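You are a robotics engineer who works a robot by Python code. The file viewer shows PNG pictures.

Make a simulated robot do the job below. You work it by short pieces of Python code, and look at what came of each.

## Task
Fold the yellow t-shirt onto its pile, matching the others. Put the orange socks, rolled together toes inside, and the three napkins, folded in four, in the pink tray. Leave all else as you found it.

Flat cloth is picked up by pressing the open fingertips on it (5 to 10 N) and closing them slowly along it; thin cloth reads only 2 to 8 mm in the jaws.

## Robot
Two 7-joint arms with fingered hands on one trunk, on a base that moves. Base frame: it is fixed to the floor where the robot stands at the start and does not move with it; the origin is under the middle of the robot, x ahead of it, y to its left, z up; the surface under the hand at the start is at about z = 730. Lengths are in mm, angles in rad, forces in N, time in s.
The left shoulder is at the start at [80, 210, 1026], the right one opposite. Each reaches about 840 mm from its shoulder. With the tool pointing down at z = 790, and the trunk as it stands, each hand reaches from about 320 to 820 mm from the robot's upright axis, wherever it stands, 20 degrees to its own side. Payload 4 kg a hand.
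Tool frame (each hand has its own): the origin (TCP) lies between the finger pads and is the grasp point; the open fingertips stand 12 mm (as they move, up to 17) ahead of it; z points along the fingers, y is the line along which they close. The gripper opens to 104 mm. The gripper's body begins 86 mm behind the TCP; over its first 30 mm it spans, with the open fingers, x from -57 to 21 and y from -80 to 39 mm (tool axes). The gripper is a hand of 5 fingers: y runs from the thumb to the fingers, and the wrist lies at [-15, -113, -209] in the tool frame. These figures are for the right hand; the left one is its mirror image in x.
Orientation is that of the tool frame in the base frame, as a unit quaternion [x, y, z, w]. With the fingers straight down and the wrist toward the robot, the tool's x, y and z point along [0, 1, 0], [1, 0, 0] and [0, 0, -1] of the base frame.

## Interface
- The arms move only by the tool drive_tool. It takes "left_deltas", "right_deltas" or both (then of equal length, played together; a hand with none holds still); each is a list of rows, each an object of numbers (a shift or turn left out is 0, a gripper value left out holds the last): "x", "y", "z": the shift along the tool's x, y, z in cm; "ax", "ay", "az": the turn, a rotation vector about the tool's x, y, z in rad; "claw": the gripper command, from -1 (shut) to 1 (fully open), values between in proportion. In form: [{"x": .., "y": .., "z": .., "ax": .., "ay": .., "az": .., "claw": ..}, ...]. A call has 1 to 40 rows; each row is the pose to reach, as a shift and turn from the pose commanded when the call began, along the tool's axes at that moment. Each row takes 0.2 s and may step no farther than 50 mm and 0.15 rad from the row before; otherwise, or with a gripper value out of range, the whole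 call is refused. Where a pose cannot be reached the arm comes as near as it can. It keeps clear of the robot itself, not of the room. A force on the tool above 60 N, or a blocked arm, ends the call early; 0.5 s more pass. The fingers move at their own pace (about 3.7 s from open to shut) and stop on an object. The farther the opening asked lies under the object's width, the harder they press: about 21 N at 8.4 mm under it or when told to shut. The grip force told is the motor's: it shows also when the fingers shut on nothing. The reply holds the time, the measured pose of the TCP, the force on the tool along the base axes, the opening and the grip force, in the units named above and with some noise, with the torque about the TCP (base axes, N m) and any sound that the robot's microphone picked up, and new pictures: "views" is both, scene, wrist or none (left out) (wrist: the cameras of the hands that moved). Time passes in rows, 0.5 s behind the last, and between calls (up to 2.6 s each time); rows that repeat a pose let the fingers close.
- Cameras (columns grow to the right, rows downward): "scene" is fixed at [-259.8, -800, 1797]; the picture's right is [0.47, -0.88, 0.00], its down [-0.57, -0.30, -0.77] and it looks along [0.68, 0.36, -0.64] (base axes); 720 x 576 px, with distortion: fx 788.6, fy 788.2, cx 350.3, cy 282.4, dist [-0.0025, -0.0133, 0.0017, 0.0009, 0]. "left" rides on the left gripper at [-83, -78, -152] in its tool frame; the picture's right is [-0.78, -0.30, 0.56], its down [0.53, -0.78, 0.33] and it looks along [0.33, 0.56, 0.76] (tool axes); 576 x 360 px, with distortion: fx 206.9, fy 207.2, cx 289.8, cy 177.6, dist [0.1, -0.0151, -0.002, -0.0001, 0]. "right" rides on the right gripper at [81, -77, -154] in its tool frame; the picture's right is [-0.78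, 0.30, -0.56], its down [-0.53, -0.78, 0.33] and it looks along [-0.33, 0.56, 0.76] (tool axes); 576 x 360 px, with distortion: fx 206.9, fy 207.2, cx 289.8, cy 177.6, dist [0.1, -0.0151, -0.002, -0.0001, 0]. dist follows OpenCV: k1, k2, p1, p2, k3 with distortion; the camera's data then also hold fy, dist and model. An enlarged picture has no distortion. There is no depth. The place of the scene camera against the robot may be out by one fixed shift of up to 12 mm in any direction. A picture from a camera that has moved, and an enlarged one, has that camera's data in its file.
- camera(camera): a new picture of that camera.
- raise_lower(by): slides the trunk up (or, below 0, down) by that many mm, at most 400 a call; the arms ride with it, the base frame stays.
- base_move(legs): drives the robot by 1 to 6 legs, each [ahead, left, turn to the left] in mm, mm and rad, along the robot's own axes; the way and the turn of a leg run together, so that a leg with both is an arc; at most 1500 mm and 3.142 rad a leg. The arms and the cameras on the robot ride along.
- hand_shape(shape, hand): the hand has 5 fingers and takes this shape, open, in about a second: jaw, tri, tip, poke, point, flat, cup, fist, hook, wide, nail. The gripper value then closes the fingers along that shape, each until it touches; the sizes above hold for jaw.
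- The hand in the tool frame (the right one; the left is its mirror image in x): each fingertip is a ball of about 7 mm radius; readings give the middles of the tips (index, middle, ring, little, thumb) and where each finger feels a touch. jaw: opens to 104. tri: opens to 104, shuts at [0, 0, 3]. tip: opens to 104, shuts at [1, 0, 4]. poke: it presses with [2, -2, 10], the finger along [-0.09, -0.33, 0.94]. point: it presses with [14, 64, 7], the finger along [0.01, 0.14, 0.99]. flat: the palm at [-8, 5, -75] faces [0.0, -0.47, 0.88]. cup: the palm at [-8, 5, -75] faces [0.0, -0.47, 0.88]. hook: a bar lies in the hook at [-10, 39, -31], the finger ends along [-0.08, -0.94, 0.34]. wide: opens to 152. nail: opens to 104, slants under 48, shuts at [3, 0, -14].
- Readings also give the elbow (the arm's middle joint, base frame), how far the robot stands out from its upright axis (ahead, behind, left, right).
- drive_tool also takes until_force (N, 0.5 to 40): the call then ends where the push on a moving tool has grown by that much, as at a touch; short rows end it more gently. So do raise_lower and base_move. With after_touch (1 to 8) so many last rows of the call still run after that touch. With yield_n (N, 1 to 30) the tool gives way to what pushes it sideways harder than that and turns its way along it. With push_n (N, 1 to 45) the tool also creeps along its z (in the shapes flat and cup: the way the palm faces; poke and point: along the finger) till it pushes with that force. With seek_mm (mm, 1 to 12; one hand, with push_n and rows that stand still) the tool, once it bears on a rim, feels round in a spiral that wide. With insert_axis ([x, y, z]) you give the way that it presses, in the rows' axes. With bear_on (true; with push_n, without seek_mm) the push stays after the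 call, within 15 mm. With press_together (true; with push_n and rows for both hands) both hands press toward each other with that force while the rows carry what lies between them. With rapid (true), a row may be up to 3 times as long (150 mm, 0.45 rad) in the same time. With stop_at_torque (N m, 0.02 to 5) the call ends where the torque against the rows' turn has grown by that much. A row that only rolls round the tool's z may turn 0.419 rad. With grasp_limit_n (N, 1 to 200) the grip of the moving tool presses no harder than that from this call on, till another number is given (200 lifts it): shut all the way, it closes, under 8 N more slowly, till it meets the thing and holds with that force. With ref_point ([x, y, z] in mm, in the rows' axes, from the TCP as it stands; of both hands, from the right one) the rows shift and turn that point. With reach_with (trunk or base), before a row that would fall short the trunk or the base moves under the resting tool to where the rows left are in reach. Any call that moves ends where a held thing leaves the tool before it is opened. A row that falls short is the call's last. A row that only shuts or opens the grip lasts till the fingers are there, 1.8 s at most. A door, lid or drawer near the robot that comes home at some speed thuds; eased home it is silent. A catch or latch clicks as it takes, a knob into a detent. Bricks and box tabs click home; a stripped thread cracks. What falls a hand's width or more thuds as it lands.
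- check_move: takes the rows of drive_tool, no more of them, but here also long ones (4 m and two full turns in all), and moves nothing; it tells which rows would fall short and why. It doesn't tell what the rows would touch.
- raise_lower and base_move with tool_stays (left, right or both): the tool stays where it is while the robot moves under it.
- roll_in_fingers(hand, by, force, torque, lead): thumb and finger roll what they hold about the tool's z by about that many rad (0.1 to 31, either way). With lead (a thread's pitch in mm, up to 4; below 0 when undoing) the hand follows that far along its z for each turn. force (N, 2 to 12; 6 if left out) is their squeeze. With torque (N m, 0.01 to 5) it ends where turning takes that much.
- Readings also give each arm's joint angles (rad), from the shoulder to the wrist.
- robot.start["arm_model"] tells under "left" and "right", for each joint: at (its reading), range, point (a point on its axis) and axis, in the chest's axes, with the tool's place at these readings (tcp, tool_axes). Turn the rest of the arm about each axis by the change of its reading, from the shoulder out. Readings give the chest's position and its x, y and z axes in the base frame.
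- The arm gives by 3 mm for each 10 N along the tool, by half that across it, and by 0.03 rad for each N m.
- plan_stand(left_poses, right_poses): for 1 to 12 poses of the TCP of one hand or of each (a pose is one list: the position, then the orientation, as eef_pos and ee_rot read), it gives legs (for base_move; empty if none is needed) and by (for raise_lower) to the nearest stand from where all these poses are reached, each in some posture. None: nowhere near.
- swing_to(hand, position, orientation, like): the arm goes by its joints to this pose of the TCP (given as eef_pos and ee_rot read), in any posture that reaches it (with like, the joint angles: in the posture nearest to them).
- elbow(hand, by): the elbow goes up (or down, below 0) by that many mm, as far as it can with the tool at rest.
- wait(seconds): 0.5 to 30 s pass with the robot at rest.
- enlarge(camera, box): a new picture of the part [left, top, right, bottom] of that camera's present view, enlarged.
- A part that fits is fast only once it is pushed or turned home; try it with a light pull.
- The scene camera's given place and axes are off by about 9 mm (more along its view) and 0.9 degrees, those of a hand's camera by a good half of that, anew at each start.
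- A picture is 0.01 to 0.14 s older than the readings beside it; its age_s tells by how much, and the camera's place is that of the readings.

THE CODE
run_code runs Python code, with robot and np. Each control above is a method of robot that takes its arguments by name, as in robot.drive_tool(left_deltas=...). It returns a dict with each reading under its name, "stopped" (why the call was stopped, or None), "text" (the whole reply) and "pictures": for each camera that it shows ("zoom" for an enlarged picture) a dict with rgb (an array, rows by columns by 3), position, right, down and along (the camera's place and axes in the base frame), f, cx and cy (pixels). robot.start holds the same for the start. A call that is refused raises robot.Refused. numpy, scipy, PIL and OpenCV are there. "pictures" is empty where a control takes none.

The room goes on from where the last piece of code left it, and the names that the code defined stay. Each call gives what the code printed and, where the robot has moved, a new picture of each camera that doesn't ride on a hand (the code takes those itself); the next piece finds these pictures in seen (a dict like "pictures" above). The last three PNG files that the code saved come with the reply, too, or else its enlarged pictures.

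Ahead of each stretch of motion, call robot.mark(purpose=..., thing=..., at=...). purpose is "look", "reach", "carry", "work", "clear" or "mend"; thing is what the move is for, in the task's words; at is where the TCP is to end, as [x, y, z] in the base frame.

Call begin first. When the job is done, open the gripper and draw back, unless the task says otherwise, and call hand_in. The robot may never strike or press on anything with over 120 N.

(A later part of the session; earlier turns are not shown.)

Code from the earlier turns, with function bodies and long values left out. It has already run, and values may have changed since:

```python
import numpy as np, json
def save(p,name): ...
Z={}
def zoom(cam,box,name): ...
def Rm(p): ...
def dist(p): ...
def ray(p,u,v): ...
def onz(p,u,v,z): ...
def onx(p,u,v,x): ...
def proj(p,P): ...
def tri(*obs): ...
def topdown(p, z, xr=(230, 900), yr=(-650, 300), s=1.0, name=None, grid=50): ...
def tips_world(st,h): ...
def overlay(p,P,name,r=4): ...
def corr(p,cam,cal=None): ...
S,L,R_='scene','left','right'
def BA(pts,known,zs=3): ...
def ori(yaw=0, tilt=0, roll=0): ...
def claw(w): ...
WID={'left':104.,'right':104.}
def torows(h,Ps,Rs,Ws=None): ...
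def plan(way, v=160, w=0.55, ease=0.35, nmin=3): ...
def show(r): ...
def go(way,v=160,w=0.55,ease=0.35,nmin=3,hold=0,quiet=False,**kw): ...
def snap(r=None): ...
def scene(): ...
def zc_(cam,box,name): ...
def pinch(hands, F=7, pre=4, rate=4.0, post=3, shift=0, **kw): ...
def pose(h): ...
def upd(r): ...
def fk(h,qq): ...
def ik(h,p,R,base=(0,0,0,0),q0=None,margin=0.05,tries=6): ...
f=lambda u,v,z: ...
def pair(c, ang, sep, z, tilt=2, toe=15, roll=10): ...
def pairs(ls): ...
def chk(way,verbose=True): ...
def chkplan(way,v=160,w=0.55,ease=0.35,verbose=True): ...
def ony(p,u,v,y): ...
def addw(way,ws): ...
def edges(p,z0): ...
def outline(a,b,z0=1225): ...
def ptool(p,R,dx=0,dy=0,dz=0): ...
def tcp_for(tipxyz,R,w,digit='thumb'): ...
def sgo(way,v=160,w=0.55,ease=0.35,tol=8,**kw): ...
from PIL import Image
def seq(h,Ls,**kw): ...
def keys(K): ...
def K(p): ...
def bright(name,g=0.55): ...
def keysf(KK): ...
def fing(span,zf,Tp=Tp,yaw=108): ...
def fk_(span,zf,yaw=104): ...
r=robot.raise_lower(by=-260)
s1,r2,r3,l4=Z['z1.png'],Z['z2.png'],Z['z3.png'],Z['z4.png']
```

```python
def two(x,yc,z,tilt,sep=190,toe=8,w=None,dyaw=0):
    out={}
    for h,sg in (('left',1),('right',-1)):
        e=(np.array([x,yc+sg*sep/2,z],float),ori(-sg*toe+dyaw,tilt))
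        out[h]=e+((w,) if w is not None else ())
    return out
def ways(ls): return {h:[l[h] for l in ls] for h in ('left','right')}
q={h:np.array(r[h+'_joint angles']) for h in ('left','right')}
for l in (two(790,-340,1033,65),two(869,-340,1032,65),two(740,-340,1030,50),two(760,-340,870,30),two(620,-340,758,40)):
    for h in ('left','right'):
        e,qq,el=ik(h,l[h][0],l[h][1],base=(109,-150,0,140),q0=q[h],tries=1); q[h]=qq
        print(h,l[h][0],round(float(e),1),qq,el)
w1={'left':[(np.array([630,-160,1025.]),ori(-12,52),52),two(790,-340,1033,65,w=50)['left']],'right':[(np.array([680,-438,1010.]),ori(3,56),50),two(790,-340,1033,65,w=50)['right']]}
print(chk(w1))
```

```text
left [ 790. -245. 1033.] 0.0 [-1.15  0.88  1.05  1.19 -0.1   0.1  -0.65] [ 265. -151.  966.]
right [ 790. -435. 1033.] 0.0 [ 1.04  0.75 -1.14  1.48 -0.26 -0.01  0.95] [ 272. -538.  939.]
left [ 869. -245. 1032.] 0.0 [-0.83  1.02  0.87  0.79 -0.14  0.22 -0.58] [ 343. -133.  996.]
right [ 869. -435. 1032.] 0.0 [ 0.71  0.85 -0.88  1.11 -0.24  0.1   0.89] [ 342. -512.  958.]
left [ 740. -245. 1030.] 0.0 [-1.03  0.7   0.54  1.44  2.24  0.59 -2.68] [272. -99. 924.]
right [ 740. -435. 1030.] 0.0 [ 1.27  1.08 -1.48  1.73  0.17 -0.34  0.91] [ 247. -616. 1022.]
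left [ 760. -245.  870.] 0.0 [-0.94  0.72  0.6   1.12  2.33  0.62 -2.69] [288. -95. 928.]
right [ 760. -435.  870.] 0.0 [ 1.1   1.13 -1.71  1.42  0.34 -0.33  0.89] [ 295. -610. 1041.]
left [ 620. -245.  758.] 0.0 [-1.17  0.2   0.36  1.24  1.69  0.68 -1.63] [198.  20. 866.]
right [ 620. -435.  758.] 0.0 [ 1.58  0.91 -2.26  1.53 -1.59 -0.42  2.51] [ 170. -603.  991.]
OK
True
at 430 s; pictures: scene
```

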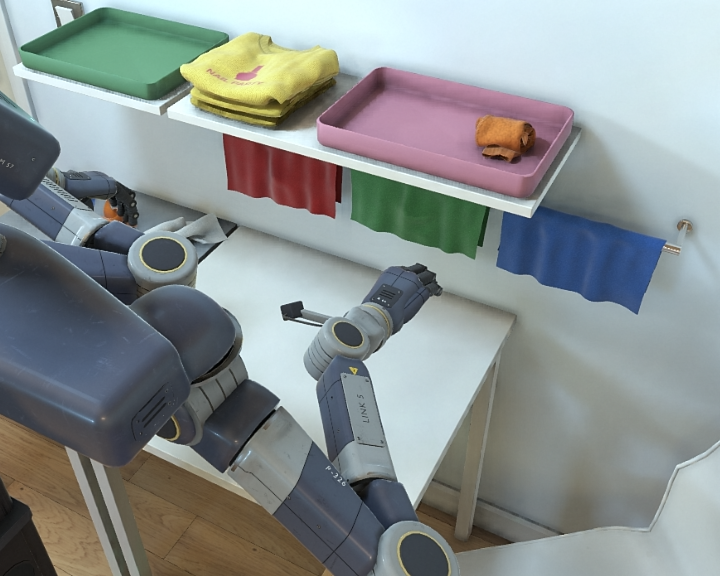

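```python
print(robot.start['arm_model']['left']['at'], robot.start['left_elbow'], robot.start['right_elbow'])
print(robot.start['arm_model']['left']['range'])
print(r['left_joint angles'],r['left_elbow'])
rng=np.random.default_rng(0)
def family(h,p_,R1,base,n=60):
    res=[]
    rg=np.array(robot.start['arm_model'][h]['range'])
    for i in range(n):
        q0=rg[:,0]+(rg[:,1]-rg[:,0])*rng.uniform(0.15,0.85,7)
        e,qq,el=ik(h,p_,R1,base=base,q0=q0,tries=1)
        if e<1 and qq[5]<0.05: res.append((el,qq))
    res.sort(key=lambda t:t[0][1])
    return res
l=two(869,-340,1032,65)
for h in ('left','right'):
    for el,qq in family(h,l[h][0],l[h][1],(109,-150,0,140),40): print(h,el,qq)
```

```text
[-1.43955, 1.17251, 0.81489, 1.78146, -1.19363, -1.69908, -0.02496] [101.0, -61.0, 897.0] [67.0, -469.0, 873.0]
[[-1.8675, 1.8675], [-1.15192, 2.16421], [-2.56563, 2.56563], [0.03491, 2.56563], [-2.86234, 2.86234], [-2.00713, 2.00713], [-3.00197, 3.00197]]
[-0.834, 1.41, 1.319, 2.332, -0.756, -1.895, -1.466] [373.0, -174.0, 1112.0]
left [ 341. -139. 1002.] [-0.85  1.04  0.95  0.79  2.81 -0.23  2.68]
left [364. -80. 966.] [-0.65  0.91  0.32  0.79 -2.2  -0.3   1.9 ]
left [368. -71. 964.] [-0.61  0.91  0.22  0.79 -2.07 -0.32  1.84]
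left [370. -68. 963.] [-0.6   0.9   0.19  0.79 -2.03 -0.33  1.83]
left [374. -60. 962.] [-0.57  0.9   0.11  0.79 -1.95 -0.36  1.8 ]
left [382. -46. 962.] [-0.51  0.9  -0.04  0.79 -1.8  -0.4   1.76]
left [388. -36. 963.] [-0.47  0.9  -0.14  0.79 -1.71 -0.43  1.75]
left [388. -36. 963.] [-0.46  0.9  -0.15  0.79 -1.7  -0.43  1.74]
left [391. -31. 963.] [-0.45  0.9  -0.19  0.79 -1.66 -0.45  1.74]
left [409.  -6. 972.] [-0.34  0.93 -0.49  0.79 -1.44 -0.54  1.75]
left [423.  12. 984.] [-0.26  0.98 -0.71  0.79 -1.29 -0.62  1.77]
left [427.  17. 988.] [-0.24  0.99 -0.77  0.79 -1.24 -0.64  1.78]
left [432.  23. 994.] [-0.22  1.01 -0.85  0.79 -1.19 -0.66  1.8 ]
left [ 441.   31. 1005.] [-0.19  1.05 -0.98  0.79 -1.1  -0.7   1.83]
left [ 461.   47. 1041.] [-0.13  1.16 -1.31  0.79 -0.87 -0.81  1.93]
right [ 347. -468.  935.] [ 0.55  0.76 -0.52  1.11  1.92 -0.21 -1.52]
right [ 352. -443.  928.] [ 0.44  0.72 -0.31  1.11  1.72 -0.29 -1.44]
right [ 356. -423.  925.] [ 0.35  0.71 -0.14  1.11  1.6  -0.35 -1.42]
right [ 366. -388.  925.] [ 0.18  0.71  0.16  1.11  1.44 -0.46 -1.43]
right [ 373. -368.  928.] [ 0.09  0.73  0.33  1.11  1.36 -0.52 -1.46]
right [ 379. -351.  933.] [ 0.01  0.75  0.48  1.11  1.29 -0.58 -1.48]
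right [ 383. -341.  937.] [-0.04  0.77  0.58  1.11  1.24 -0.61 -1.5 ]
right [ 383. -341.  937.] [-0.03  0.77  0.57  1.11  1.25 -0.61 -1.5 ]
right [ 384. -339.  938.] [-0.04  0.77  0.59  1.11  1.24 -0.62 -1.51]
right [ 391. -324.  946.] [-0.1   0.8   0.72  1.11  1.18 -0.67 -1.54]
right [ 393. -321.  948.] [-0.12  0.81  0.75  1.11  1.16 -0.68 -1.55]
right [ 401. -304.  960.] [-0.18  0.86  0.9   1.11  1.09 -0.74 -1.59]
right [ 402. -302.  962.] [-0.18  0.87  0.92  1.11  1.08 -0.75 -1.6 ]
at 430 s; pictures: none, as the robot has not moved
```

```python
p=corr(seen['scene'],S)
print(proj(p,np.array(r['left_elbow'],float)),proj(p,np.array(r['right_elbow'],float)))
print(robot.start['arm_model']['left']['point'],robot.start['arm_model']['left']['axis'])
print(robot.start['left_eef_pos'],robot.start['chest position'])
print(fk('left',np.array(r['left_joint angles'])))
```

```text
[[160.7  274.35]] [[401.05 579.82]]
[[78.3, 212.3, 69.8], [78.4, 212.1, -0.2], [89.3, 129.8, -34.9], [99.7, -58.9, -128.6], [162.6, -37.7, -56.5], [308.1, -32.0, 86.4], [350.3, -32.3, 30.6]] [[-0.0016, 0.0021, 1.0], [-0.9914, -0.1308, -0.0013], [-0.1212, 0.9146, 0.3857], [-0.6442, -0.3681, 0.6704], [-0.7132, -0.0277, -0.7005], [0.0197, -0.9996, 0.0194], [-0.6038, 0.0036, 0.7971]]
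[424.9, -51.7, 901.5] [1.6, -2.1, 1025.5]
(array([ 407.88,  215.15, -152.31]), array([[ 0.26,  0.95,  0.18],
       [ 0.97, -0.25, -0.05],
       [-0.  ,  0.18, -0.98]]), array([[ 78.3 , 212.3 ,  69.8 ],
       [ 78.43, 212.1 ,  -0.2 ],
       [138.13, 146.28, -14.36],
       [262.6 , -19.72, -52.4 ],
       [250.52,  73.89, -26.  ],
       [266.99, 268.66,  32.43],
       [316.86, 255.21, -14.76]]))
at 430 s; pictures: none, as the robot has not moved
```

```python
ch=np.array(r['chest position'])
qa=np.array(r['left_joint angles'])
for tgt,Rr in ((np.array([600,-170,1020.]),ori(-12,50)),(np.array([620,-200,1000.]),ori(-10,55))):
  for q0 in ([-0.3,0.6,-0.7,1.7,-1.4,-0.7,1.7],[0.0,0.8,-1.0,1.7,-1.2,-0.9,1.7],[-0.6,0.5,-0.2,1.7,-1.6,-0.5,1.6]):
    e,qb,el=ik('left',tgt,Rr,base=(109,-150,0,140),q0=np.array(q0),tries=1)
    print('target',tgt,round(float(e),1),qb,el)
    for t in np.linspace(0,1,6):
        P,Rm,pts=fk('left',qa*(1-t)+qb*t)
        print('   ',np.round(P+ch),np.round(pts[3]+ch),np.round(pts[5]+ch),np.round(Rm[:,2] if True else 0,2))
```

```text
target [ 600. -170. 1020.] 0.0 [-0.06  0.22 -0.75  2.08 -0.71 -0.96  0.67] [239.  72. 868.]
    [ 520.   62. 1012.] [ 374. -173. 1112.] [ 379.  115. 1197.] [ 0.18 -0.05 -0.98]
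    [ 560.  146. 1085.] [ 392. -124. 1037.] [ 386.   97. 1241.] [ 0.31  0.27 -0.91]
    [ 597.  149. 1158.] [386. -65. 972.] [ 401.   48. 1250.] [ 0.47  0.48 -0.74]
    [ 635.   77. 1179.] [355.  -7. 922.] [ 416.  -11. 1216.] [ 0.67  0.48 -0.57]
    [ 649.  -42. 1124.] [305.  40. 887.] [ 413.  -65. 1147.] [ 0.81  0.24 -0.53]
    [ 601. -177. 1023.] [243.  69. 869.] [ 376. -111. 1069.] [ 0.75 -0.17 -0.64]
target [ 600. -170. 1020.] 0.0 [ 0.38  0.48 -1.34  2.08 -0.66 -1.15  0.93] [306. 130. 896.]
    [ 520.   62. 1012.] [ 374. -173. 1112.] [ 379.  115. 1197.] [ 0.18 -0.05 -0.98]
    [ 562.  156. 1126.] [ 413. -108. 1050.] [ 375.  101. 1263.] [ 0.39  0.28 -0.88]
    [ 589.  150. 1227.] [423. -31. 996.] [ 383.   44. 1284.] [ 0.58  0.5  -0.65]
    [ 625.   63. 1246.] [403.  41. 953.] [ 403.  -22. 1247.] [ 0.75  0.48 -0.45]
    [ 646.  -56. 1161.] [362.  96. 920.] [ 409.  -74. 1163.] [ 0.86  0.23 -0.46]
    [ 601. -176. 1021.] [309. 126. 896.] [ 377. -111. 1069.] [ 0.75 -0.17 -0.64]
target [ 600. -170. 1020.] 0.0 [-0.51  0.17 -0.25  2.08 -0.71 -0.9   0.57] [218.  50. 865.]
    [ 520.   62. 1012.] [ 374. -173. 1112.] [ 379.  115. 1197.] [ 0.18 -0.05 -0.98]
    [ 558.  124. 1056.] [ 374. -142. 1036.] [ 393.   91. 1225.] [ 0.26  0.22 -0.94]
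    [ 599.  125. 1109.] [356. -99. 970.] [ 409.   45. 1228.] [ 0.42  0.39 -0.82]
    [ 635.   61. 1133.] [323. -50. 917.] [ 419.  -12. 1200.] [ 0.62  0.4  -0.67]
    [ 646.  -50. 1102.] [277.   1. 882.] [ 412.  -68. 1142.] [ 0.77  0.2  -0.6 ]
    [ 601. -176. 1021.] [221.  47. 866.] [ 376. -111. 1069.] [ 0.75 -0.16 -0.64]
target [ 620. -200. 1000.] 0.0 [-0.16  0.23 -0.72  1.89 -0.99 -0.87  0.94] [244.  66. 869.]
    [ 520.   62. 1012.] [ 374. -173. 1112.] [ 379.  115. 1197.] [ 0.18 -0.05 -0.98]
    [ 564.  142. 1077.] [ 389. -129. 1038.] [ 398.   93. 1241.] [ 0.26  0.25 -0.93]
    [ 607.  148. 1147.] [381. -74. 973.] [ 423.   37. 1250.] [ 0.42  0.48 -0.77]
    [ 654.   74. 1171.] [352. -18. 923.] [ 444.  -33. 1209.] [ 0.63  0.52 -0.58]
    [ 674.  -54. 1116.] [305.  30. 888.] [ 440.  -96. 1126.] [ 0.82  0.3  -0.49]
    [ 623. -201. 1000.] [246.  63. 869.] [ 392. -147. 1028.] [ 0.81 -0.14 -0.57]
target [ 620. -200. 1000.] 0.0 [ 0.23  0.43 -1.26  1.89 -0.91 -1.06  1.11] [301. 108. 889.]
    [ 520.   62. 1012.] [ 374. -173. 1112.] [ 379.  115. 1197.] [ 0.18 -0.05 -0.98]
    [ 567.  150. 1113.] [ 407. -114. 1047.] [ 389.   96. 1262.] [ 0.34  0.26 -0.9 ]
    [ 604.  146. 1207.] [413. -44. 991.] [ 408.   32. 1282.] [ 0.51  0.49 -0.7 ]
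    [ 648.   59. 1228.] [394.  23. 946.] [ 433.  -43. 1237.] [ 0.71  0.51 -0.48]
    [ 672.  -69. 1147.] [354.  75. 913.] [ 436. -105. 1140.] [ 0.86  0.27 -0.43]
    [ 623. -203. 1001.] [303. 104. 889.] [ 393. -147. 1028.] [ 0.81 -0.14 -0.57]
target [ 620. -200. 1000.] 0.0 [-0.59  0.19 -0.23  1.89 -1.01 -0.79  0.87] [221.  45. 866.]
    [ 520.   62. 1012.] [ 374. -173. 1112.] [ 379.  115. 1197.] [ 0.18 -0.05 -0.98]
    [ 561.  122. 1049.] [ 371. -145. 1037.] [ 405.   87. 1225.] [ 0.21  0.2  -0.96]
    [ 608.  126. 1099.] [ 352. -106.  972.] [ 430.   32. 1227.] [ 0.36  0.4  -0.84]
    [ 653.   60. 1126.] [320. -58. 920.] [ 445.  -35. 1192.] [ 0.59  0.45 -0.68]
    [ 671.  -61. 1096.] [277.  -8. 884.] [ 437. -100. 1121.] [ 0.79  0.26 -0.56]
    [ 623. -203. 1003.] [225.  41. 866.] [ 393. -148. 1029.] [ 0.81 -0.14 -0.57]
at 430 s; pictures: none, as the robot has not moved
```

```python
robot.mark(purpose='reach',thing='green napkin',at=[869,-435,1032])
w1={'left':[(np.array([620,-150,1020.]),ori(-12,52),52),two(790,-340,1033,65,w=50)['left']],'right':[(np.array([680,-438,1010.]),ori(3,56),50),two(790,-340,1033,65,w=50)['right']]}
r=sgo(w1,v=170,w=0.6)
print(r['left_joint angles'],r['right_joint angles'])
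snap()
```

```text
t=433.8 stopped=None
 left p=[789.1, -245.6, 1033.3] F=[-1.3, 0.5, 0.9] w=50.4 f=0.0 elbow=[267.0, -139.0, 951.0]
 right p=[790.1, -435.3, 1032.3] F=[1.1, -1.1, 1.4] w=50.4 f=0.0 elbow=[271.0, -543.0, 939.0]
[-1.122, 0.819, 0.939, 1.23, 0.614, 0.105, -1.274] [1.054, 0.747, -1.168, 1.504, -0.538, -0.03, 1.222]
Traceback (most recent call last):
  File "code178", line 5, in <module>
    snap()
    ~~~~^^
  File "code14", line 8, in snap
    p=robot.camera(camera=h)['pictures'][h]; save(p,n); Z[h]=corr(p,h)
                                                             ~~~~^^^^^
  File "code11", line 5, in corr
    c=(cal or CAL)[cam]; q=dict(p); R=Rm(p)
                                      ~~^^^
TypeError: 'numpy.ndarray' object is not callable
at 434 s; pictures: scene, l.png
```

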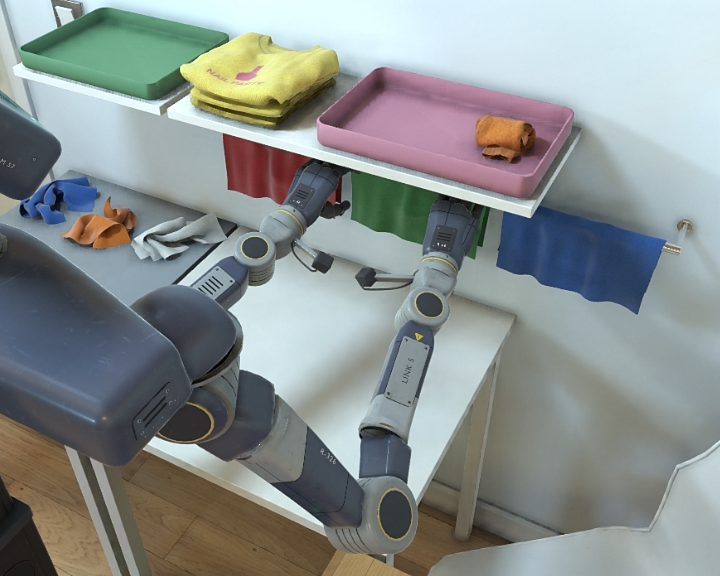

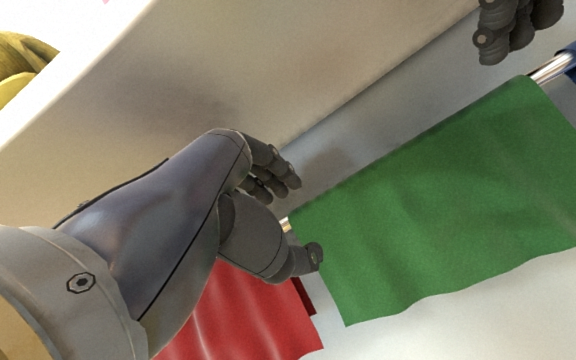

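```python
import dis,types,builtins
dis.dis(corr)
for n,f in list(globals().items()):
    if isinstance(f,types.FunctionType) and f.__code__.co_filename.startswith('code'):
        gl=[i.argval for i in dis.get_instructions(f) if i.opname=='LOAD_GLOBAL']
        bad=[g for g in set(gl) if g in globals() and not callable(globals()[g]) and not isinstance(globals()[g],types.ModuleType) and g not in ('robot','Z','WID','CAL')]
        if bad: print(n,[(g,type(globals()[g]).__name__) for g in bad])
```

```text
4           RESUME                   0

  5           LOAD_FAST                2 (cal)
              COPY                     1
              TO_BOOL
              POP_JUMP_IF_TRUE         6 (to L1)
              POP_TOP
              LOAD_GLOBAL              0 (CAL)
      L1:     LOAD_FAST                1 (cam)
              BINARY_SUBSCR
              STORE_FAST               3 (c)
              LOAD_GLOBAL              3 (dict + NULL)
              LOAD_FAST                0 (p)
              CALL                     1
              STORE_FAST               4 (q)
              LOAD_GLOBAL              5 (Rm + NULL)
              LOAD_FAST                0 (p)
              CALL                     1
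              STORE_FAST               5 (R)

  6           LOAD_GLOBAL              6 (np)
              LOAD_ATTR                8 (linalg)
              LOAD_ATTR               11 (svd + NULL|self)
              LOAD_FAST                5 (R)
              CALL                     1
              UNPACK_SEQUENCE          3
              STORE_FAST_STORE_FAST  103 (U, _)
              STORE_FAST_LOAD_FAST   134 (Vt, U)
              LOAD_FAST                8 (Vt)
              BINARY_OP                4 (@)
              STORE_FAST               5 (R)

  7           LOAD_GLOBAL              6 (np)
              LOAD_ATTR               13 (array + NULL|self)
              LOAD_FAST                0 (p)
              LOAD_CONST               1 ('position')
              BINARY_SUBSCR
              LOAD_GLOBAL             14 (float)
              CALL                     2
              LOAD_FAST                5 (R)
              LOAD_ATTR               16 (T)
              LOAD_FAST                3 (c)
              LOAD_CONST               0 (None)
              LOAD_CONST               2 (3)
              BINARY_SLICE
              BINARY_OP                4 (@)
              BINARY_OP                0 (+)
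              LOAD_FAST                4 (q)
              LOAD_CONST               1 ('position')
              STORE_SUBSCR

  8           LOAD_GLOBAL             18 (Rot)
              LOAD_ATTR               21 (from_rotvec + NULL|self)
              LOAD_FAST                3 (c)
              LOAD_CONST               2 (3)
              LOAD_CONST               0 (None)
              BINARY_SLICE
              LOAD_CONST               3 (1000)
              BINARY_OP               11 (/)
              CALL                     1
              LOAD_ATTR               23 (as_matrix + NULL|self)
              CALL                     0
              LOAD_FAST                5 (R)
              BINARY_OP                4 (@)
              STORE_FAST               9 (R2)

  9           LOAD_FAST                9 (R2)
              UNPACK_SEQUENCE          3
              LOAD_FAST                4 (q)
              LOAD_CONST               4 ('right')
              STORE_SUBSCR
              LOAD_FAST                4 (q)
              LOAD_CONST               5 ('down')
              STORE_SUBSCR
              LOAD_FAST                4 (q)
              LOAD_CONST               6 ('along')
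              STORE_SUBSCR
              LOAD_FAST                4 (q)
              RETURN_VALUE
ray [('Rm', 'ndarray')]
proj [('Rm', 'ndarray')]
corr [('Rm', 'ndarray')]
ori [('R_DOWN', 'Rotation')]
upd [('OFF', 'dict'), ('ST', 'dict')]
pose [('ST', 'dict'), ('OFF', 'dict')]
scene [('S', 'str')]
fk [('AM', 'dict')]
ik [('AM', 'dict')]
fk_ [('Tp', 'ndarray')]
family [('rng', 'Generator')]
at 434 s; pictures: none, as the robot has not moved
```

```python
def Rm(p): return np.array([p['right'],p['down'],p['along']],float)
snap()
zc_(R_,[250,170,346,250],'z1.png')
zc_(R_,[0,20,110,110],'z2.png')
zc_(L,[260,180,356,250],'z3.png')
```

```text
at 434 s; pictures: z1.png, z2.png, z3.png
```

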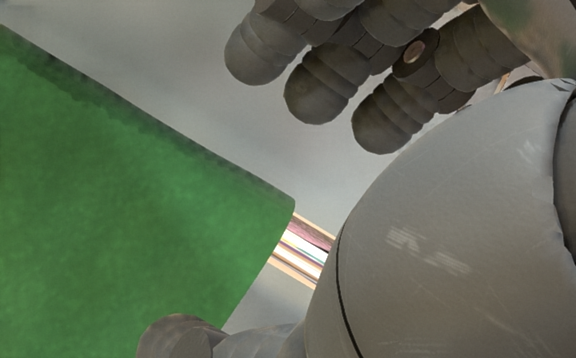

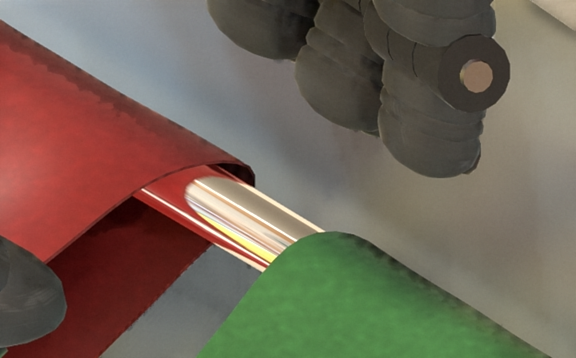

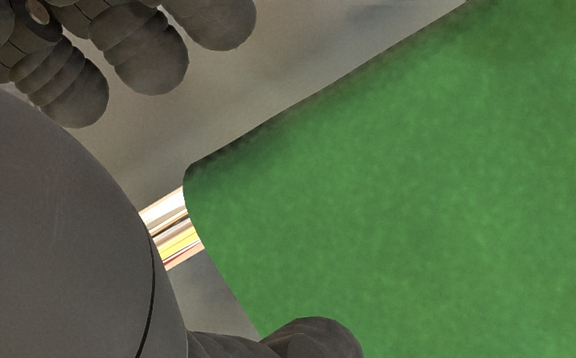

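```python
zc_(L,[480,30,576,110],'z4.png')
Image.fromarray(Z['right']['rgb']).save('r.png')
```

```text
at 434 s; pictures: z4.png, r.png
```

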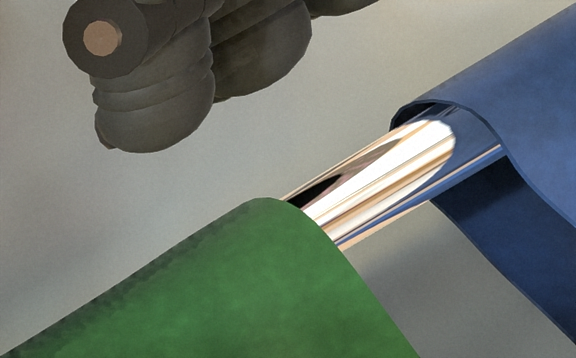

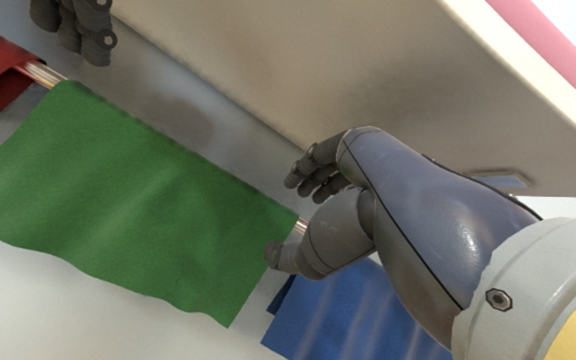

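```python
z1,z2,z3,z4=[Z['z%d.png'%i] for i in (1,2,3,4)]
print('L low',tri((z2,263,272),(z3,204,248)),' L up',tri((z2,324,232),(z3,183,186)),'top',tri((z2,358,236),(z3,193,163)))
print('R low',tri((z1,267,261),(z4,343,250)),' R up',tri((z1,295,212),(z4,281,199)),'top',tri((z1,290,196),(z4,252,200)))
print('FR',tri((Z['right'],229,328),(s1,559,440)),'FL',tri((Z['left'],346,326),(s1,62,278)))
print(onx(z2,255,178,880),onx(z4,392,122,880))
```

```text
L low (array([ 849.5, -214.1, 1023.8]), [0.7, 0.7])  L up (array([ 851. , -216.6, 1038.3]), [0.7, 0.7]) top (array([ 852.6, -221. , 1041.6]), [0.7, 0.7])
R low (array([ 851.9, -468.8, 1023.8]), [1.2, 1.2])  R up (array([ 858.1, -471.3, 1038.8]), [1.0, 1.0]) top (array([ 858.8, -468. , 1041.8]), [0.9, 0.9])
FR (array([ 862.8, -462.2,  898.4]), [0.9, 0.9]) FL (array([ 859.6, -209.7,  908.3]), [1.1, 1.1])
[ 880.   -178.36 1041.74] [ 880.   -511.38 1042.34]
at 434 s; pictures: none, as the robot has not moved
```

```python
zc_(S,[630,205,720,277],'z1.png')
zc_(S,[480,180,680,340],'z2.png')
```

```text
at 434 s; pictures: z1.png, z2.png
```

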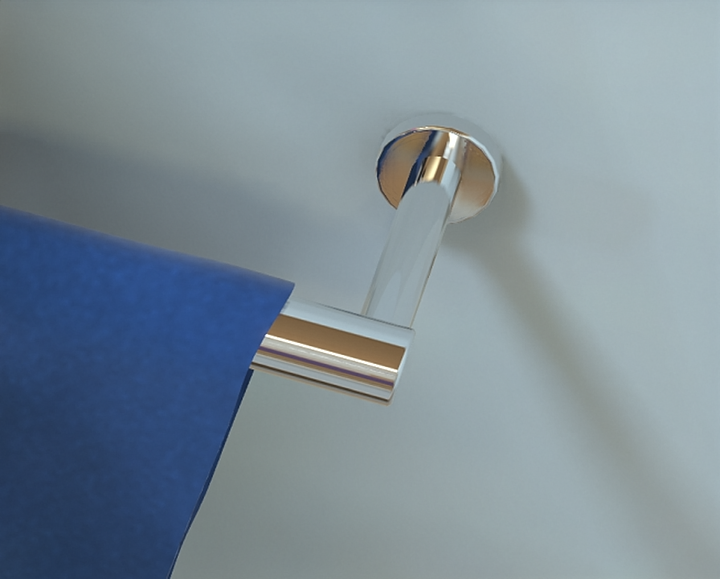

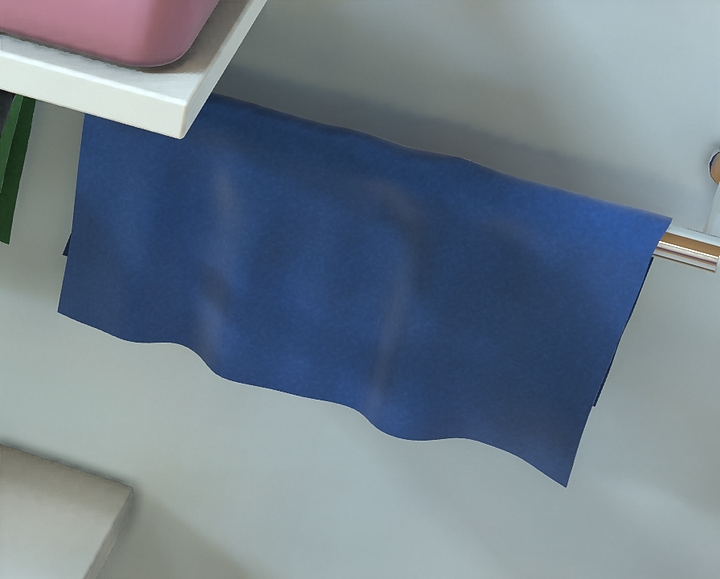

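```python
z1,z2=Z['z1.png'],Z['z2.png']
for zz in (1029,1031.3,1033):
    print(zz,'rail centre',onz(z1,331,351,zz),'end',onz(z1,402,367,zz),'mount',onz(z1,438,175,zz))
print('dia',np.linalg.norm(onz(z1,331,351,1031)-z1['position'])*72/z1['f'])
print('blue top R',onz(z2,670,218,1040),'FR',onx(z2,567,487,859),'BR',onx(z2,594,406,879),'FL',onx(z2,58,312,859),'BL',onx(z2,63,254,877))
```

```text
1029 rail centre [ 871.86 -774.49 1029.  ] end [ 872.96 -787.86 1029.  ] mount [ 943.02 -782.79 1029.  ]
1031.3 rail centre [ 868.49 -774.53 1031.3 ] end [ 869.59 -787.86 1031.3 ] mount [ 939.43 -782.8  1031.3 ]
1033 rail centre [ 866.   -774.56 1033.  ] end [ 867.09 -787.86 1033.  ] mount [ 936.78 -782.81 1033.  ]
dia 15.34530332743308
blue top R [ 874.55 -763.33 1040.  ] FR [ 859.   -756.17  890.41] BR [ 879.   -756.36  925.34] FL [ 859.   -503.74  902.4 ] BL [ 877.   -497.29  924.27]
at 434 s; pictures: none, as the robot has not moved
```

```python
def seq2(Ls,**kw):
    args={}
    for h in ('left','right'):
        p0,R0=pose(h); rows=[]
        for l_ in Ls:
            p_,R1=l_[h][:2]
            d=R0.inv().apply(np.array(p_,float)-p0)/10; a_=(R0.inv()*R1).as_rotvec()
            row=dict(x=float(d[0]),y=float(d[1]),z=float(d[2]),ax=float(a_[0]),ay=float(a_[1]),az=float(a_[2]))
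            if len(l_[h])>2: row['claw']=float(claw(l_[h][2])); WID[h]=float(l_[h][2])
            rows.append(row)
        args[h+'_deltas']=rows
    r=robot.drive_tool(**args,**kw); upd(r); show(r); return r
robot.mark(purpose='reach',thing='green napkin',at=[867.5,-436,1031.7])
r=sgo(ways([two(867.5,-341,1031.7,65,w=40)]),v=90)
print(r['left_joint angles'],r['right_joint angles'])
snap()
zc_(R_,[240,150,368,250],'z1.png')
zc_(L,[210,150,338,250],'z2.png')
zc_(R_,[0,0,160,100],'z3.png')
```

```text
t=436.2 stopped=None
 left p=[868.0, -245.4, 1031.8] F=[-0.4, -0.7, 0.4] w=40.0 f=0.0 elbow=[348.0, -108.0, 971.0]
 right p=[867.4, -436.2, 1031.7] F=[2.1, -2.7, -0.9] w=39.6 f=0.1 elbow=[340.0, -511.0, 951.0]
[-0.759, 0.923, 0.581, 0.85, 0.579, 0.22, -1.066] [0.712, 0.824, -0.846, 1.159, -0.545, 0.089, 1.15]
at 437 s; pictures: scene, z1.png, z2.png, z3.png
```

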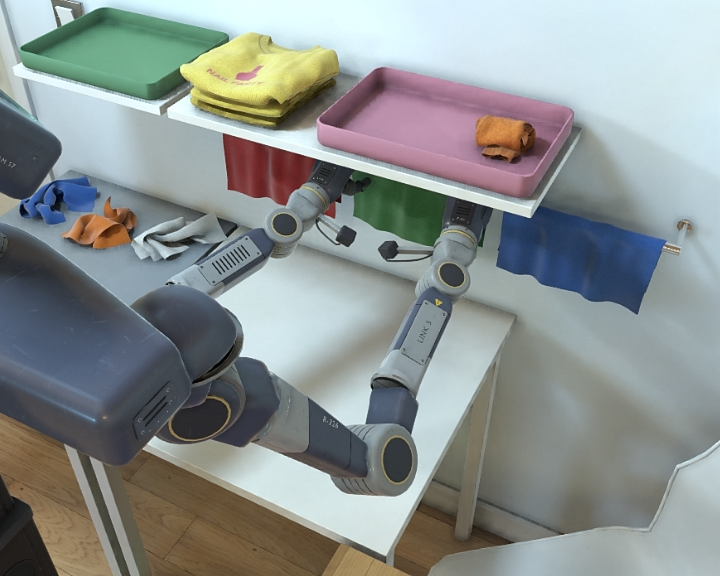

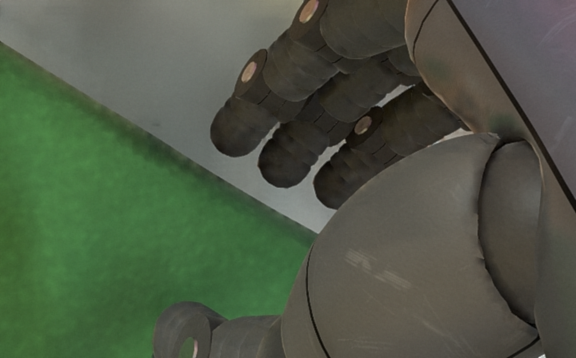

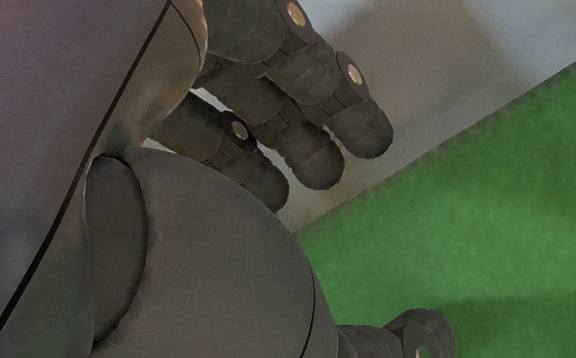

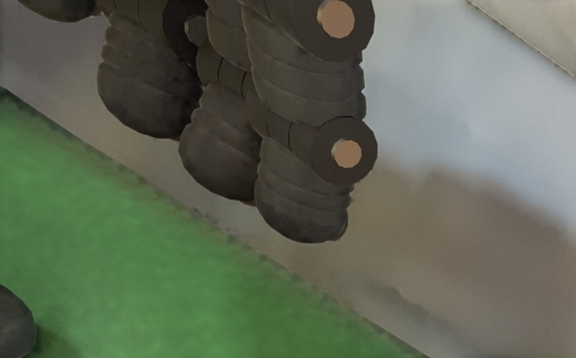

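```python
def railpinch(yc,sep=190,x0=867.5,z0=1031.7,tilt=65,dist=22,step=1.4,dyaw=0,toe=8):
    Ls=[two(x0,yc,z0,tilt,sep,toe,w=w_,dyaw=dyaw) for w_ in (30,20,10,0,0)]
    n=int(dist/step)
    for i in range(1,n+1):
        d=i*step
        Ls.append(two(x0-d*np.sin(np.radians(tilt)),yc,z0+d*np.cos(np.radians(tilt))*0.8,tilt,sep,toe,w=0,dyaw=dyaw))
    Ls.append(Ls[-1])
    return Ls
robot.mark(purpose='reach',thing='green napkin',at=[847,-436,1039])
r=seq2(railpinch(-341),grasp_limit_n=10)
print(r['left_fingertips'],r['right_fingertips'])
snap()
zc_(R_,[230,160,358,250],'z1.png')
zc_(L,[220,160,348,250],'z2.png')
zc_(R_,[0,0,160,100],'z3.png')
```

```text
t=442.2 stopped=None
 left p=[848.4, -245.9, 1039.4] F=[-0.2, -0.2, -0.2] w=8.8 f=10.0 elbow=[327.0, -122.0, 967.0]
 right p=[848.7, -436.0, 1039.1] F=[1.3, -2.1, 0.3] w=6.2 f=9.7 elbow=[324.0, -521.0, 948.0]
[[-5.9, 8.7, 2.8], [11.3, 9.4, 3.1], [27.3, 6.2, 0.3], [43.2, 7.4, -12.6], [-2.1, -5.3, -0.6]] [[5.7, 7.6, 2.8], [-11.4, 8.3, 4.2], [-27.3, 9.9, 1.0], [-42.1, 5.7, -12.5], [1.1, -4.6, 0.9]]
at 443 s; pictures: scene, z1.png, z2.png, z3.png
```

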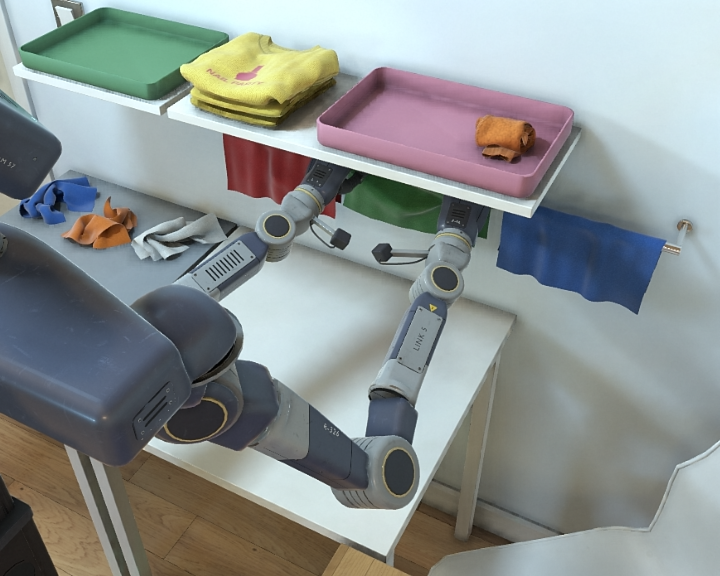

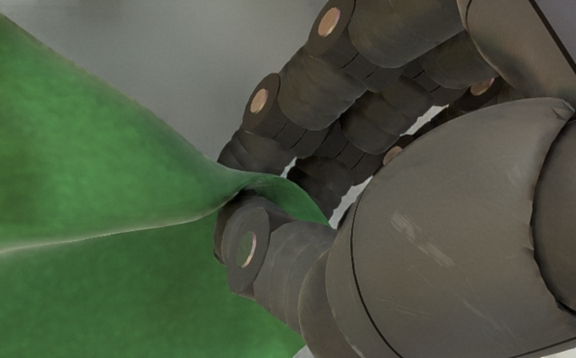

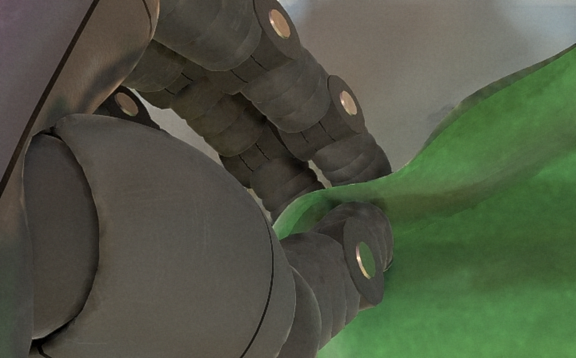

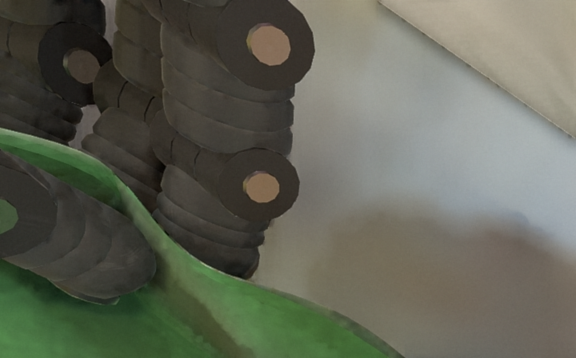

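```python
robot.mark(purpose='carry',thing='green napkin',at=[745,-436,900])
r=sgo(ways([two(800,-341,1040,65),two(735,-341,1030,62),two(728,-341,975,45),two(742,-341,905,30)]),v=110,w=0.5,grasp_limit_n=20)
print(r['left_joint angles'],r['right_joint angles'])
snap()
zc_(S,[280,200,480,360],'z1.png')
```

```text
t=446.2 stopped=None
 left p=[742.1, -246.5, 905.1] F=[0.6, -1.1, 0.7] w=2.0 f=19.3 elbow=[266.0, -232.0, 1149.0]
 right p=[741.9, -437.0, 905.2] F=[0.2, -2.1, -1.0] w=2.2 f=19.6 elbow=[300.0, -637.0, 1116.0]
[-1.253, 1.492, 1.97, 1.285, -0.012, -0.166, -1.663] [1.126, 1.386, -1.88, 1.583, 0.129, -0.365, 1.368]
at 446 s; pictures: scene, l.png, r.png, z1.png
```

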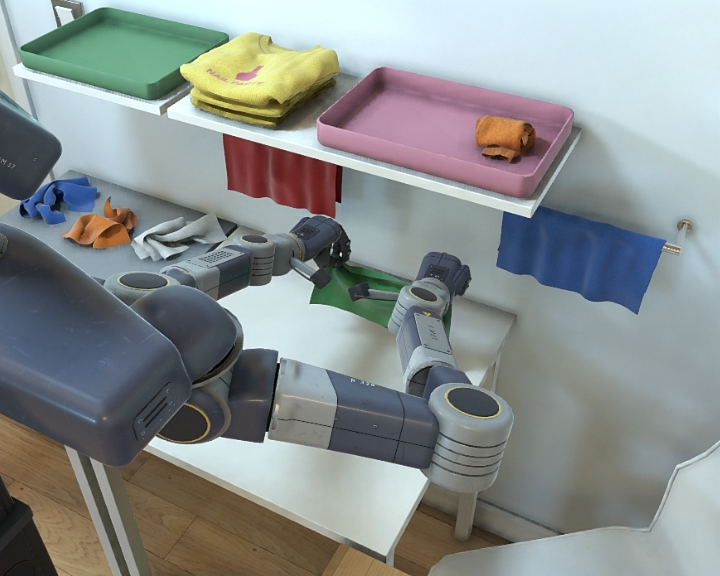

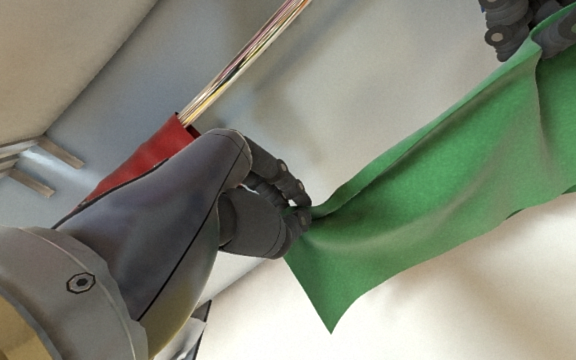

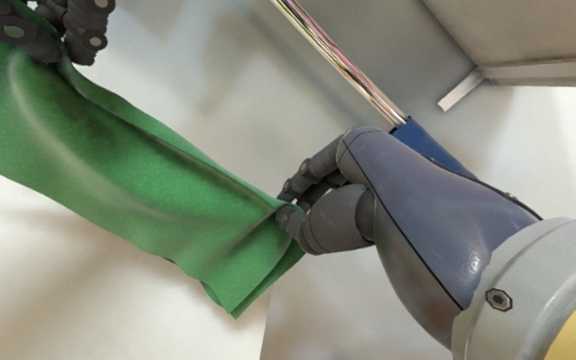

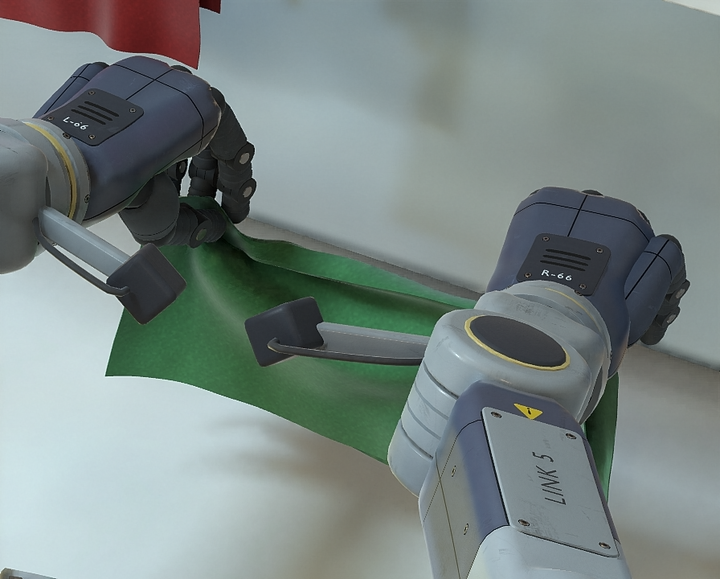

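```python
print('FL',tri((Z['z1.png'],105,375),(Z['left'],331,334)))
zc_(R_,[170,190,330,330],'z2.png')
zc_(L,[260,180,420,340],'z3.png')
zc_(L,[450,10,576,240],'z4.png')
```

```text
FL (array([ 702.1, -204.5,  813.2]), [0.6, 0.6])
at 448 s; pictures: z2.png, z3.png, z4.png
```

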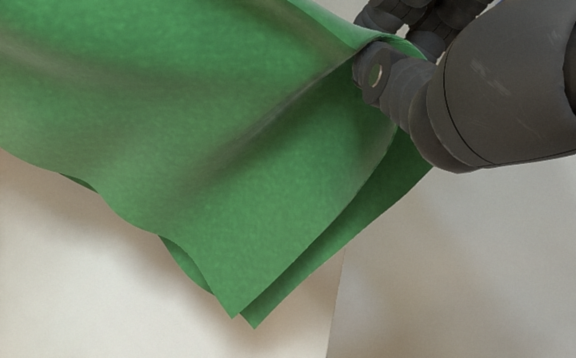

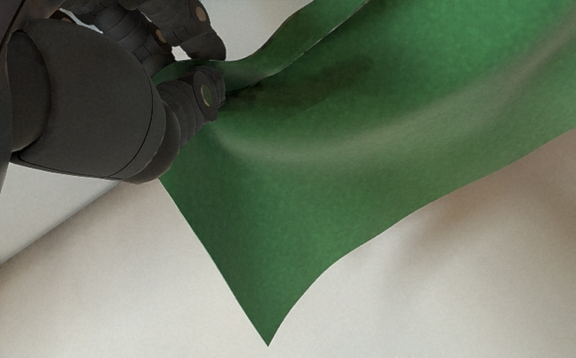

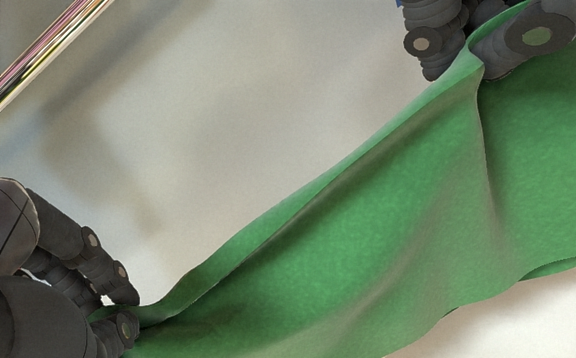

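```python
z2=Z['z2.png']
for yy in (-465,-472,-480):
    print(yy,'front',ony(z2,233,318,yy),'back',ony(z2,256,328,yy),'back edge mid',ony(z2,400,200,yy))
zc_(S,[410,270,500,360],'z1.png')
zc_(L,[480,130,576,230],'z3.png')
```

```text
-465 front [ 728.38 -465.    772.37] back [ 713.15 -465.    798.04] back edge mid [ 717.91 -465.    880.88]
-472 front [ 739.8  -472.    754.15] back [ 723.33 -472.    781.91] back edge mid [ 728.48 -472.    871.5 ]
-480 front [ 752.85 -480.    733.33] back [ 734.97 -480.    763.48] back edge mid [ 740.57 -480.    860.78]
at 448 s; pictures: z1.png, z3.png
```

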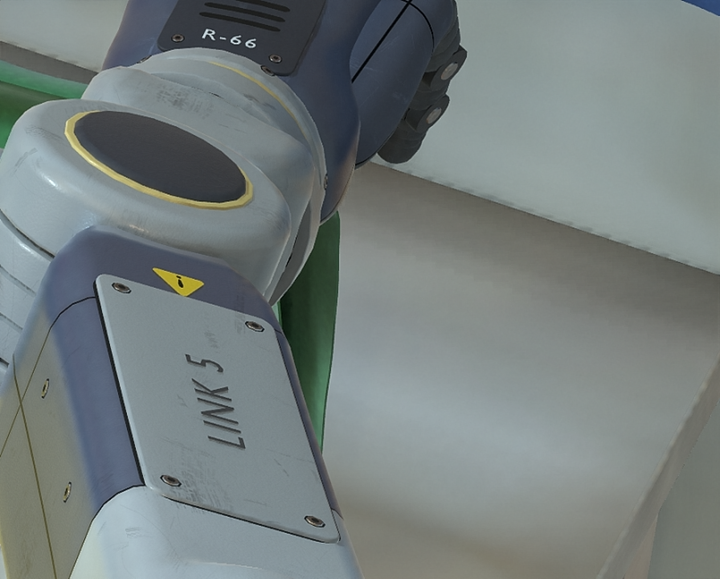

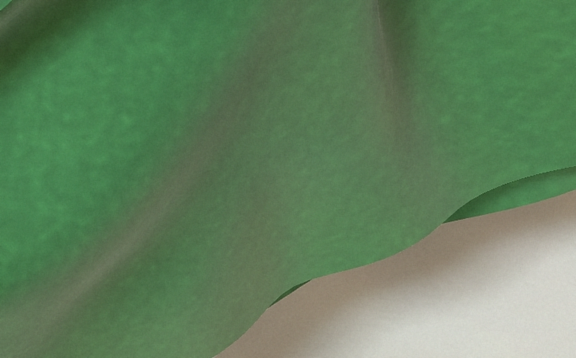

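```python
robot.mark(purpose='work',thing='green napkin',at=[722,-436,749])
W=ways([two(660,-341,900,22),two(592,-341,885,14),two(590,-341,858,12),two(640,-341,812,10),two(690,-341,772,8),two(724,-341,750,8)])
print(chk(W))
r=sgo(W,v=100,w=0.5)
print(r['left_joint angles'],r['right_joint angles'])
snap()
topdown(Z['left'],734,xr=(540,780),yr=(-500,-170),s=2.2,name='b.png',grid=20)
topdown(Z['right'],734,xr=(540,780),yr=(-500,-170),s=2.2,name='c.png',grid=20)
zc_(S,[260,270,460,430],'z1.png')
```

```text
OK
True
t=454.6 stopped=None
 left p=[723.1, -246.0, 749.8] F=[0.1, -1.6, 0.0] w=2.0 f=19.7 elbow=[298.0, -114.0, 943.0]
 right p=[723.2, -435.5, 750.3] F=[-1.1, 1.4, 0.1] w=2.4 f=20.3 elbow=[386.0, -588.0, 1138.0]
[-0.937, 0.789, 0.784, 0.887, -0.742, -0.752, 0.318] [0.803, 1.438, -2.264, 1.248, 0.564, -0.248, 1.319]
at 455 s; pictures: scene, b.png, c.png, z1.png
```

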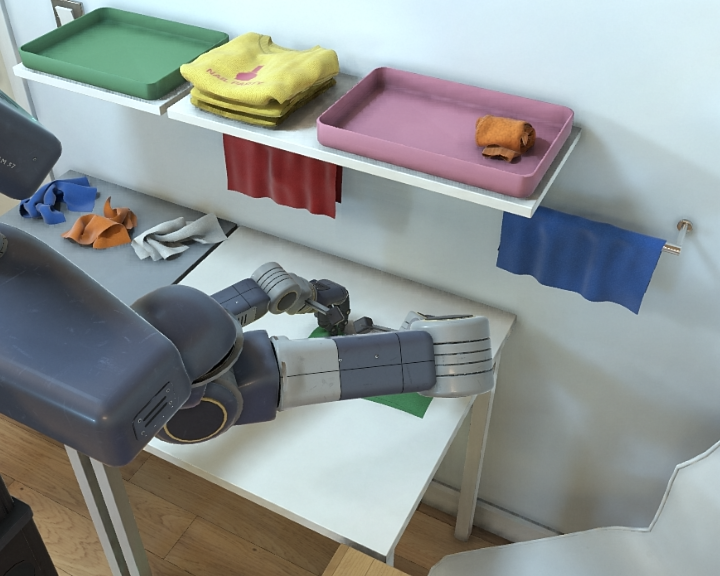

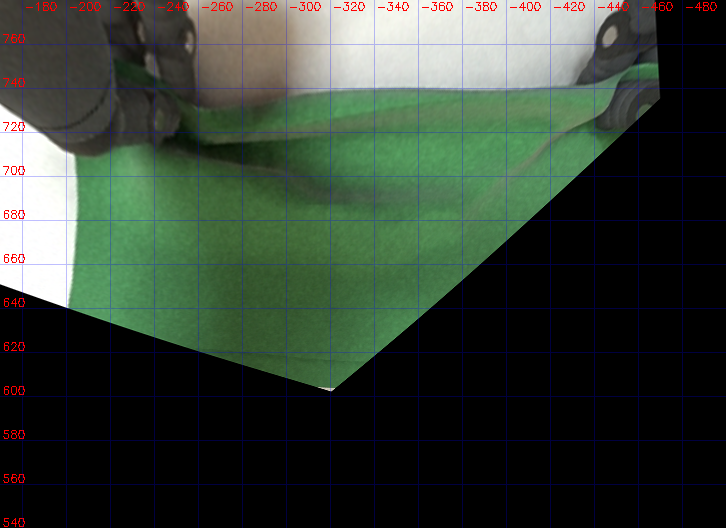

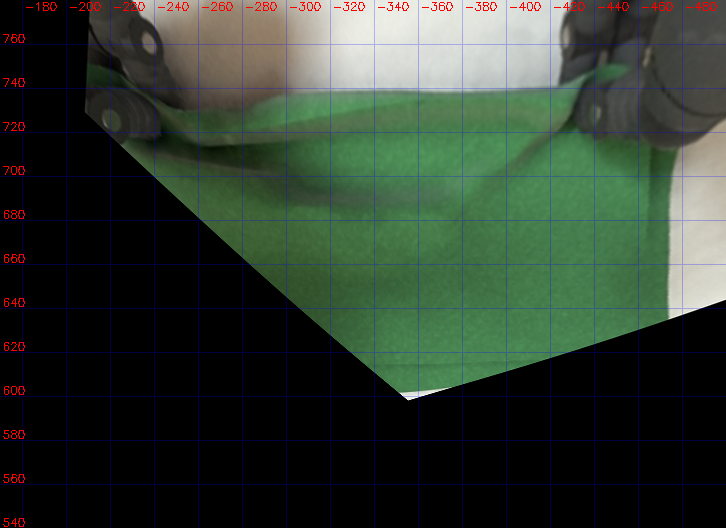

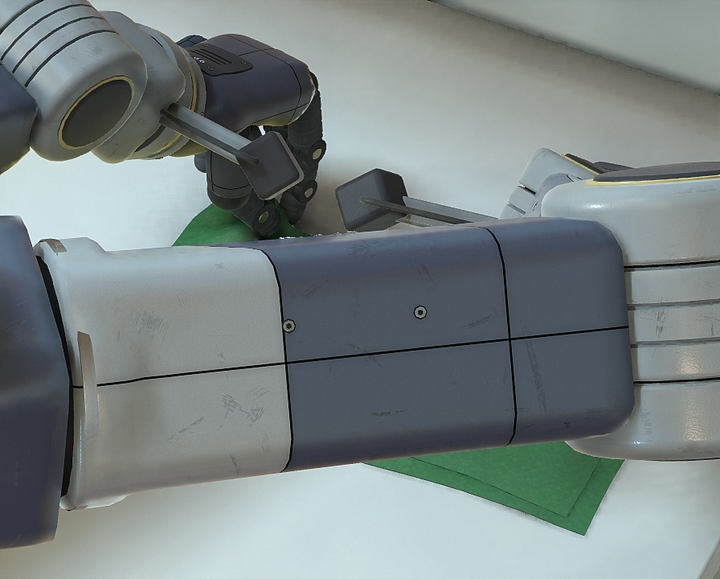

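```python
def two_thumb(xth,yc,zth,tilt,w,sep=190,toe=8,dyaw=0):
    out={}
    for h,sg in (('left',1),('right',-1)):
        Rr=ori(-sg*toe+dyaw,tilt)
        out[h]=(np.array(tcp_for(np.array([xth,yc+sg*(sep/2+1),zth]),Rr,w,'thumb')),Rr,w)
    return out
print(two_thumb(716.5,-341,746.5,8,0))
Ls=[two_thumb(716.5+1.2*i,-341,746.5,8,5.5*i) for i in range(1,8)]+[two_thumb(725,-341,756,8,42),two_thumb(724,-341,775,8,46)]
robot.mark(purpose='clear',thing='green napkin',at=[740,-436,780])
r=seq2(Ls,grasp_limit_n=200)
W={'left':[(np.array([690,-170,850.]),ori(-15,10),50),(np.array([610,-20,900.]),ori(-30,15),50)],'right':[(np.array([715,-400,830.]),ori(35,5),56),(np.array([670,-339,830.]),ori(90,0),60)]}
robot.mark(purpose='reach',thing='green napkin',at=[670,-339,745])
r=sgo(W,v=170,w=0.7)
print(r['left_joint angles'],r['right_joint angles'])
snap()
topdown(Z['left'],733,xr=(540,780),yr=(-500,-170),s=2.2,name='b.png',grid=20)
topdown(Z['right'],733,xr=(540,780),yr=(-500,-170),s=2.2,name='c.png',grid=20)
```

```text
{'left': (array([ 723.51, -245.99,  750.02]), Rotation.from_matrix(array([[ 0.14,  0.98,  0.14],
                            [ 0.99, -0.14, -0.02],
                            [ 0.  ,  0.14, -0.99]])), 0), 'right': (array([ 723.51, -436.01,  750.02]), Rotation.from_matrix(array([[-0.14,  0.98,  0.14],
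                            [ 0.99,  0.14,  0.02],
                            [-0.  ,  0.14, -0.99]])), 0)}
t=457.6 stopped=None
 left p=[754.0, -249.7, 781.3] F=[0.3, -2.2, -1.3] w=44.0 f=0.0 elbow=[326.0, -124.0, 969.0]
 right p=[754.1, -433.4, 781.5] F=[-2.4, 0.8, 0.2] w=44.2 f=0.2 elbow=[415.0, -560.0, 1181.0]
t=461.1 stopped=None
 left p=[610.8, -19.6, 900.0] F=[1.9, -0.9, -0.9] w=49.5 f=0.1 elbow=[264.0, -36.0, 889.0]
 right p=[670.5, -338.9, 829.5] F=[-0.4, -0.3, -1.9] w=59.2 f=0.1 elbow=[433.0, -536.0, 1187.0]
[-0.759, 0.443, 0.991, 1.97, 0.258, -1.553, -0.749] [0.567, 1.606, -2.211, 0.944, -0.386, 1.037, 1.452]
at 461 s; pictures: scene, r.png, b.png, c.png
```

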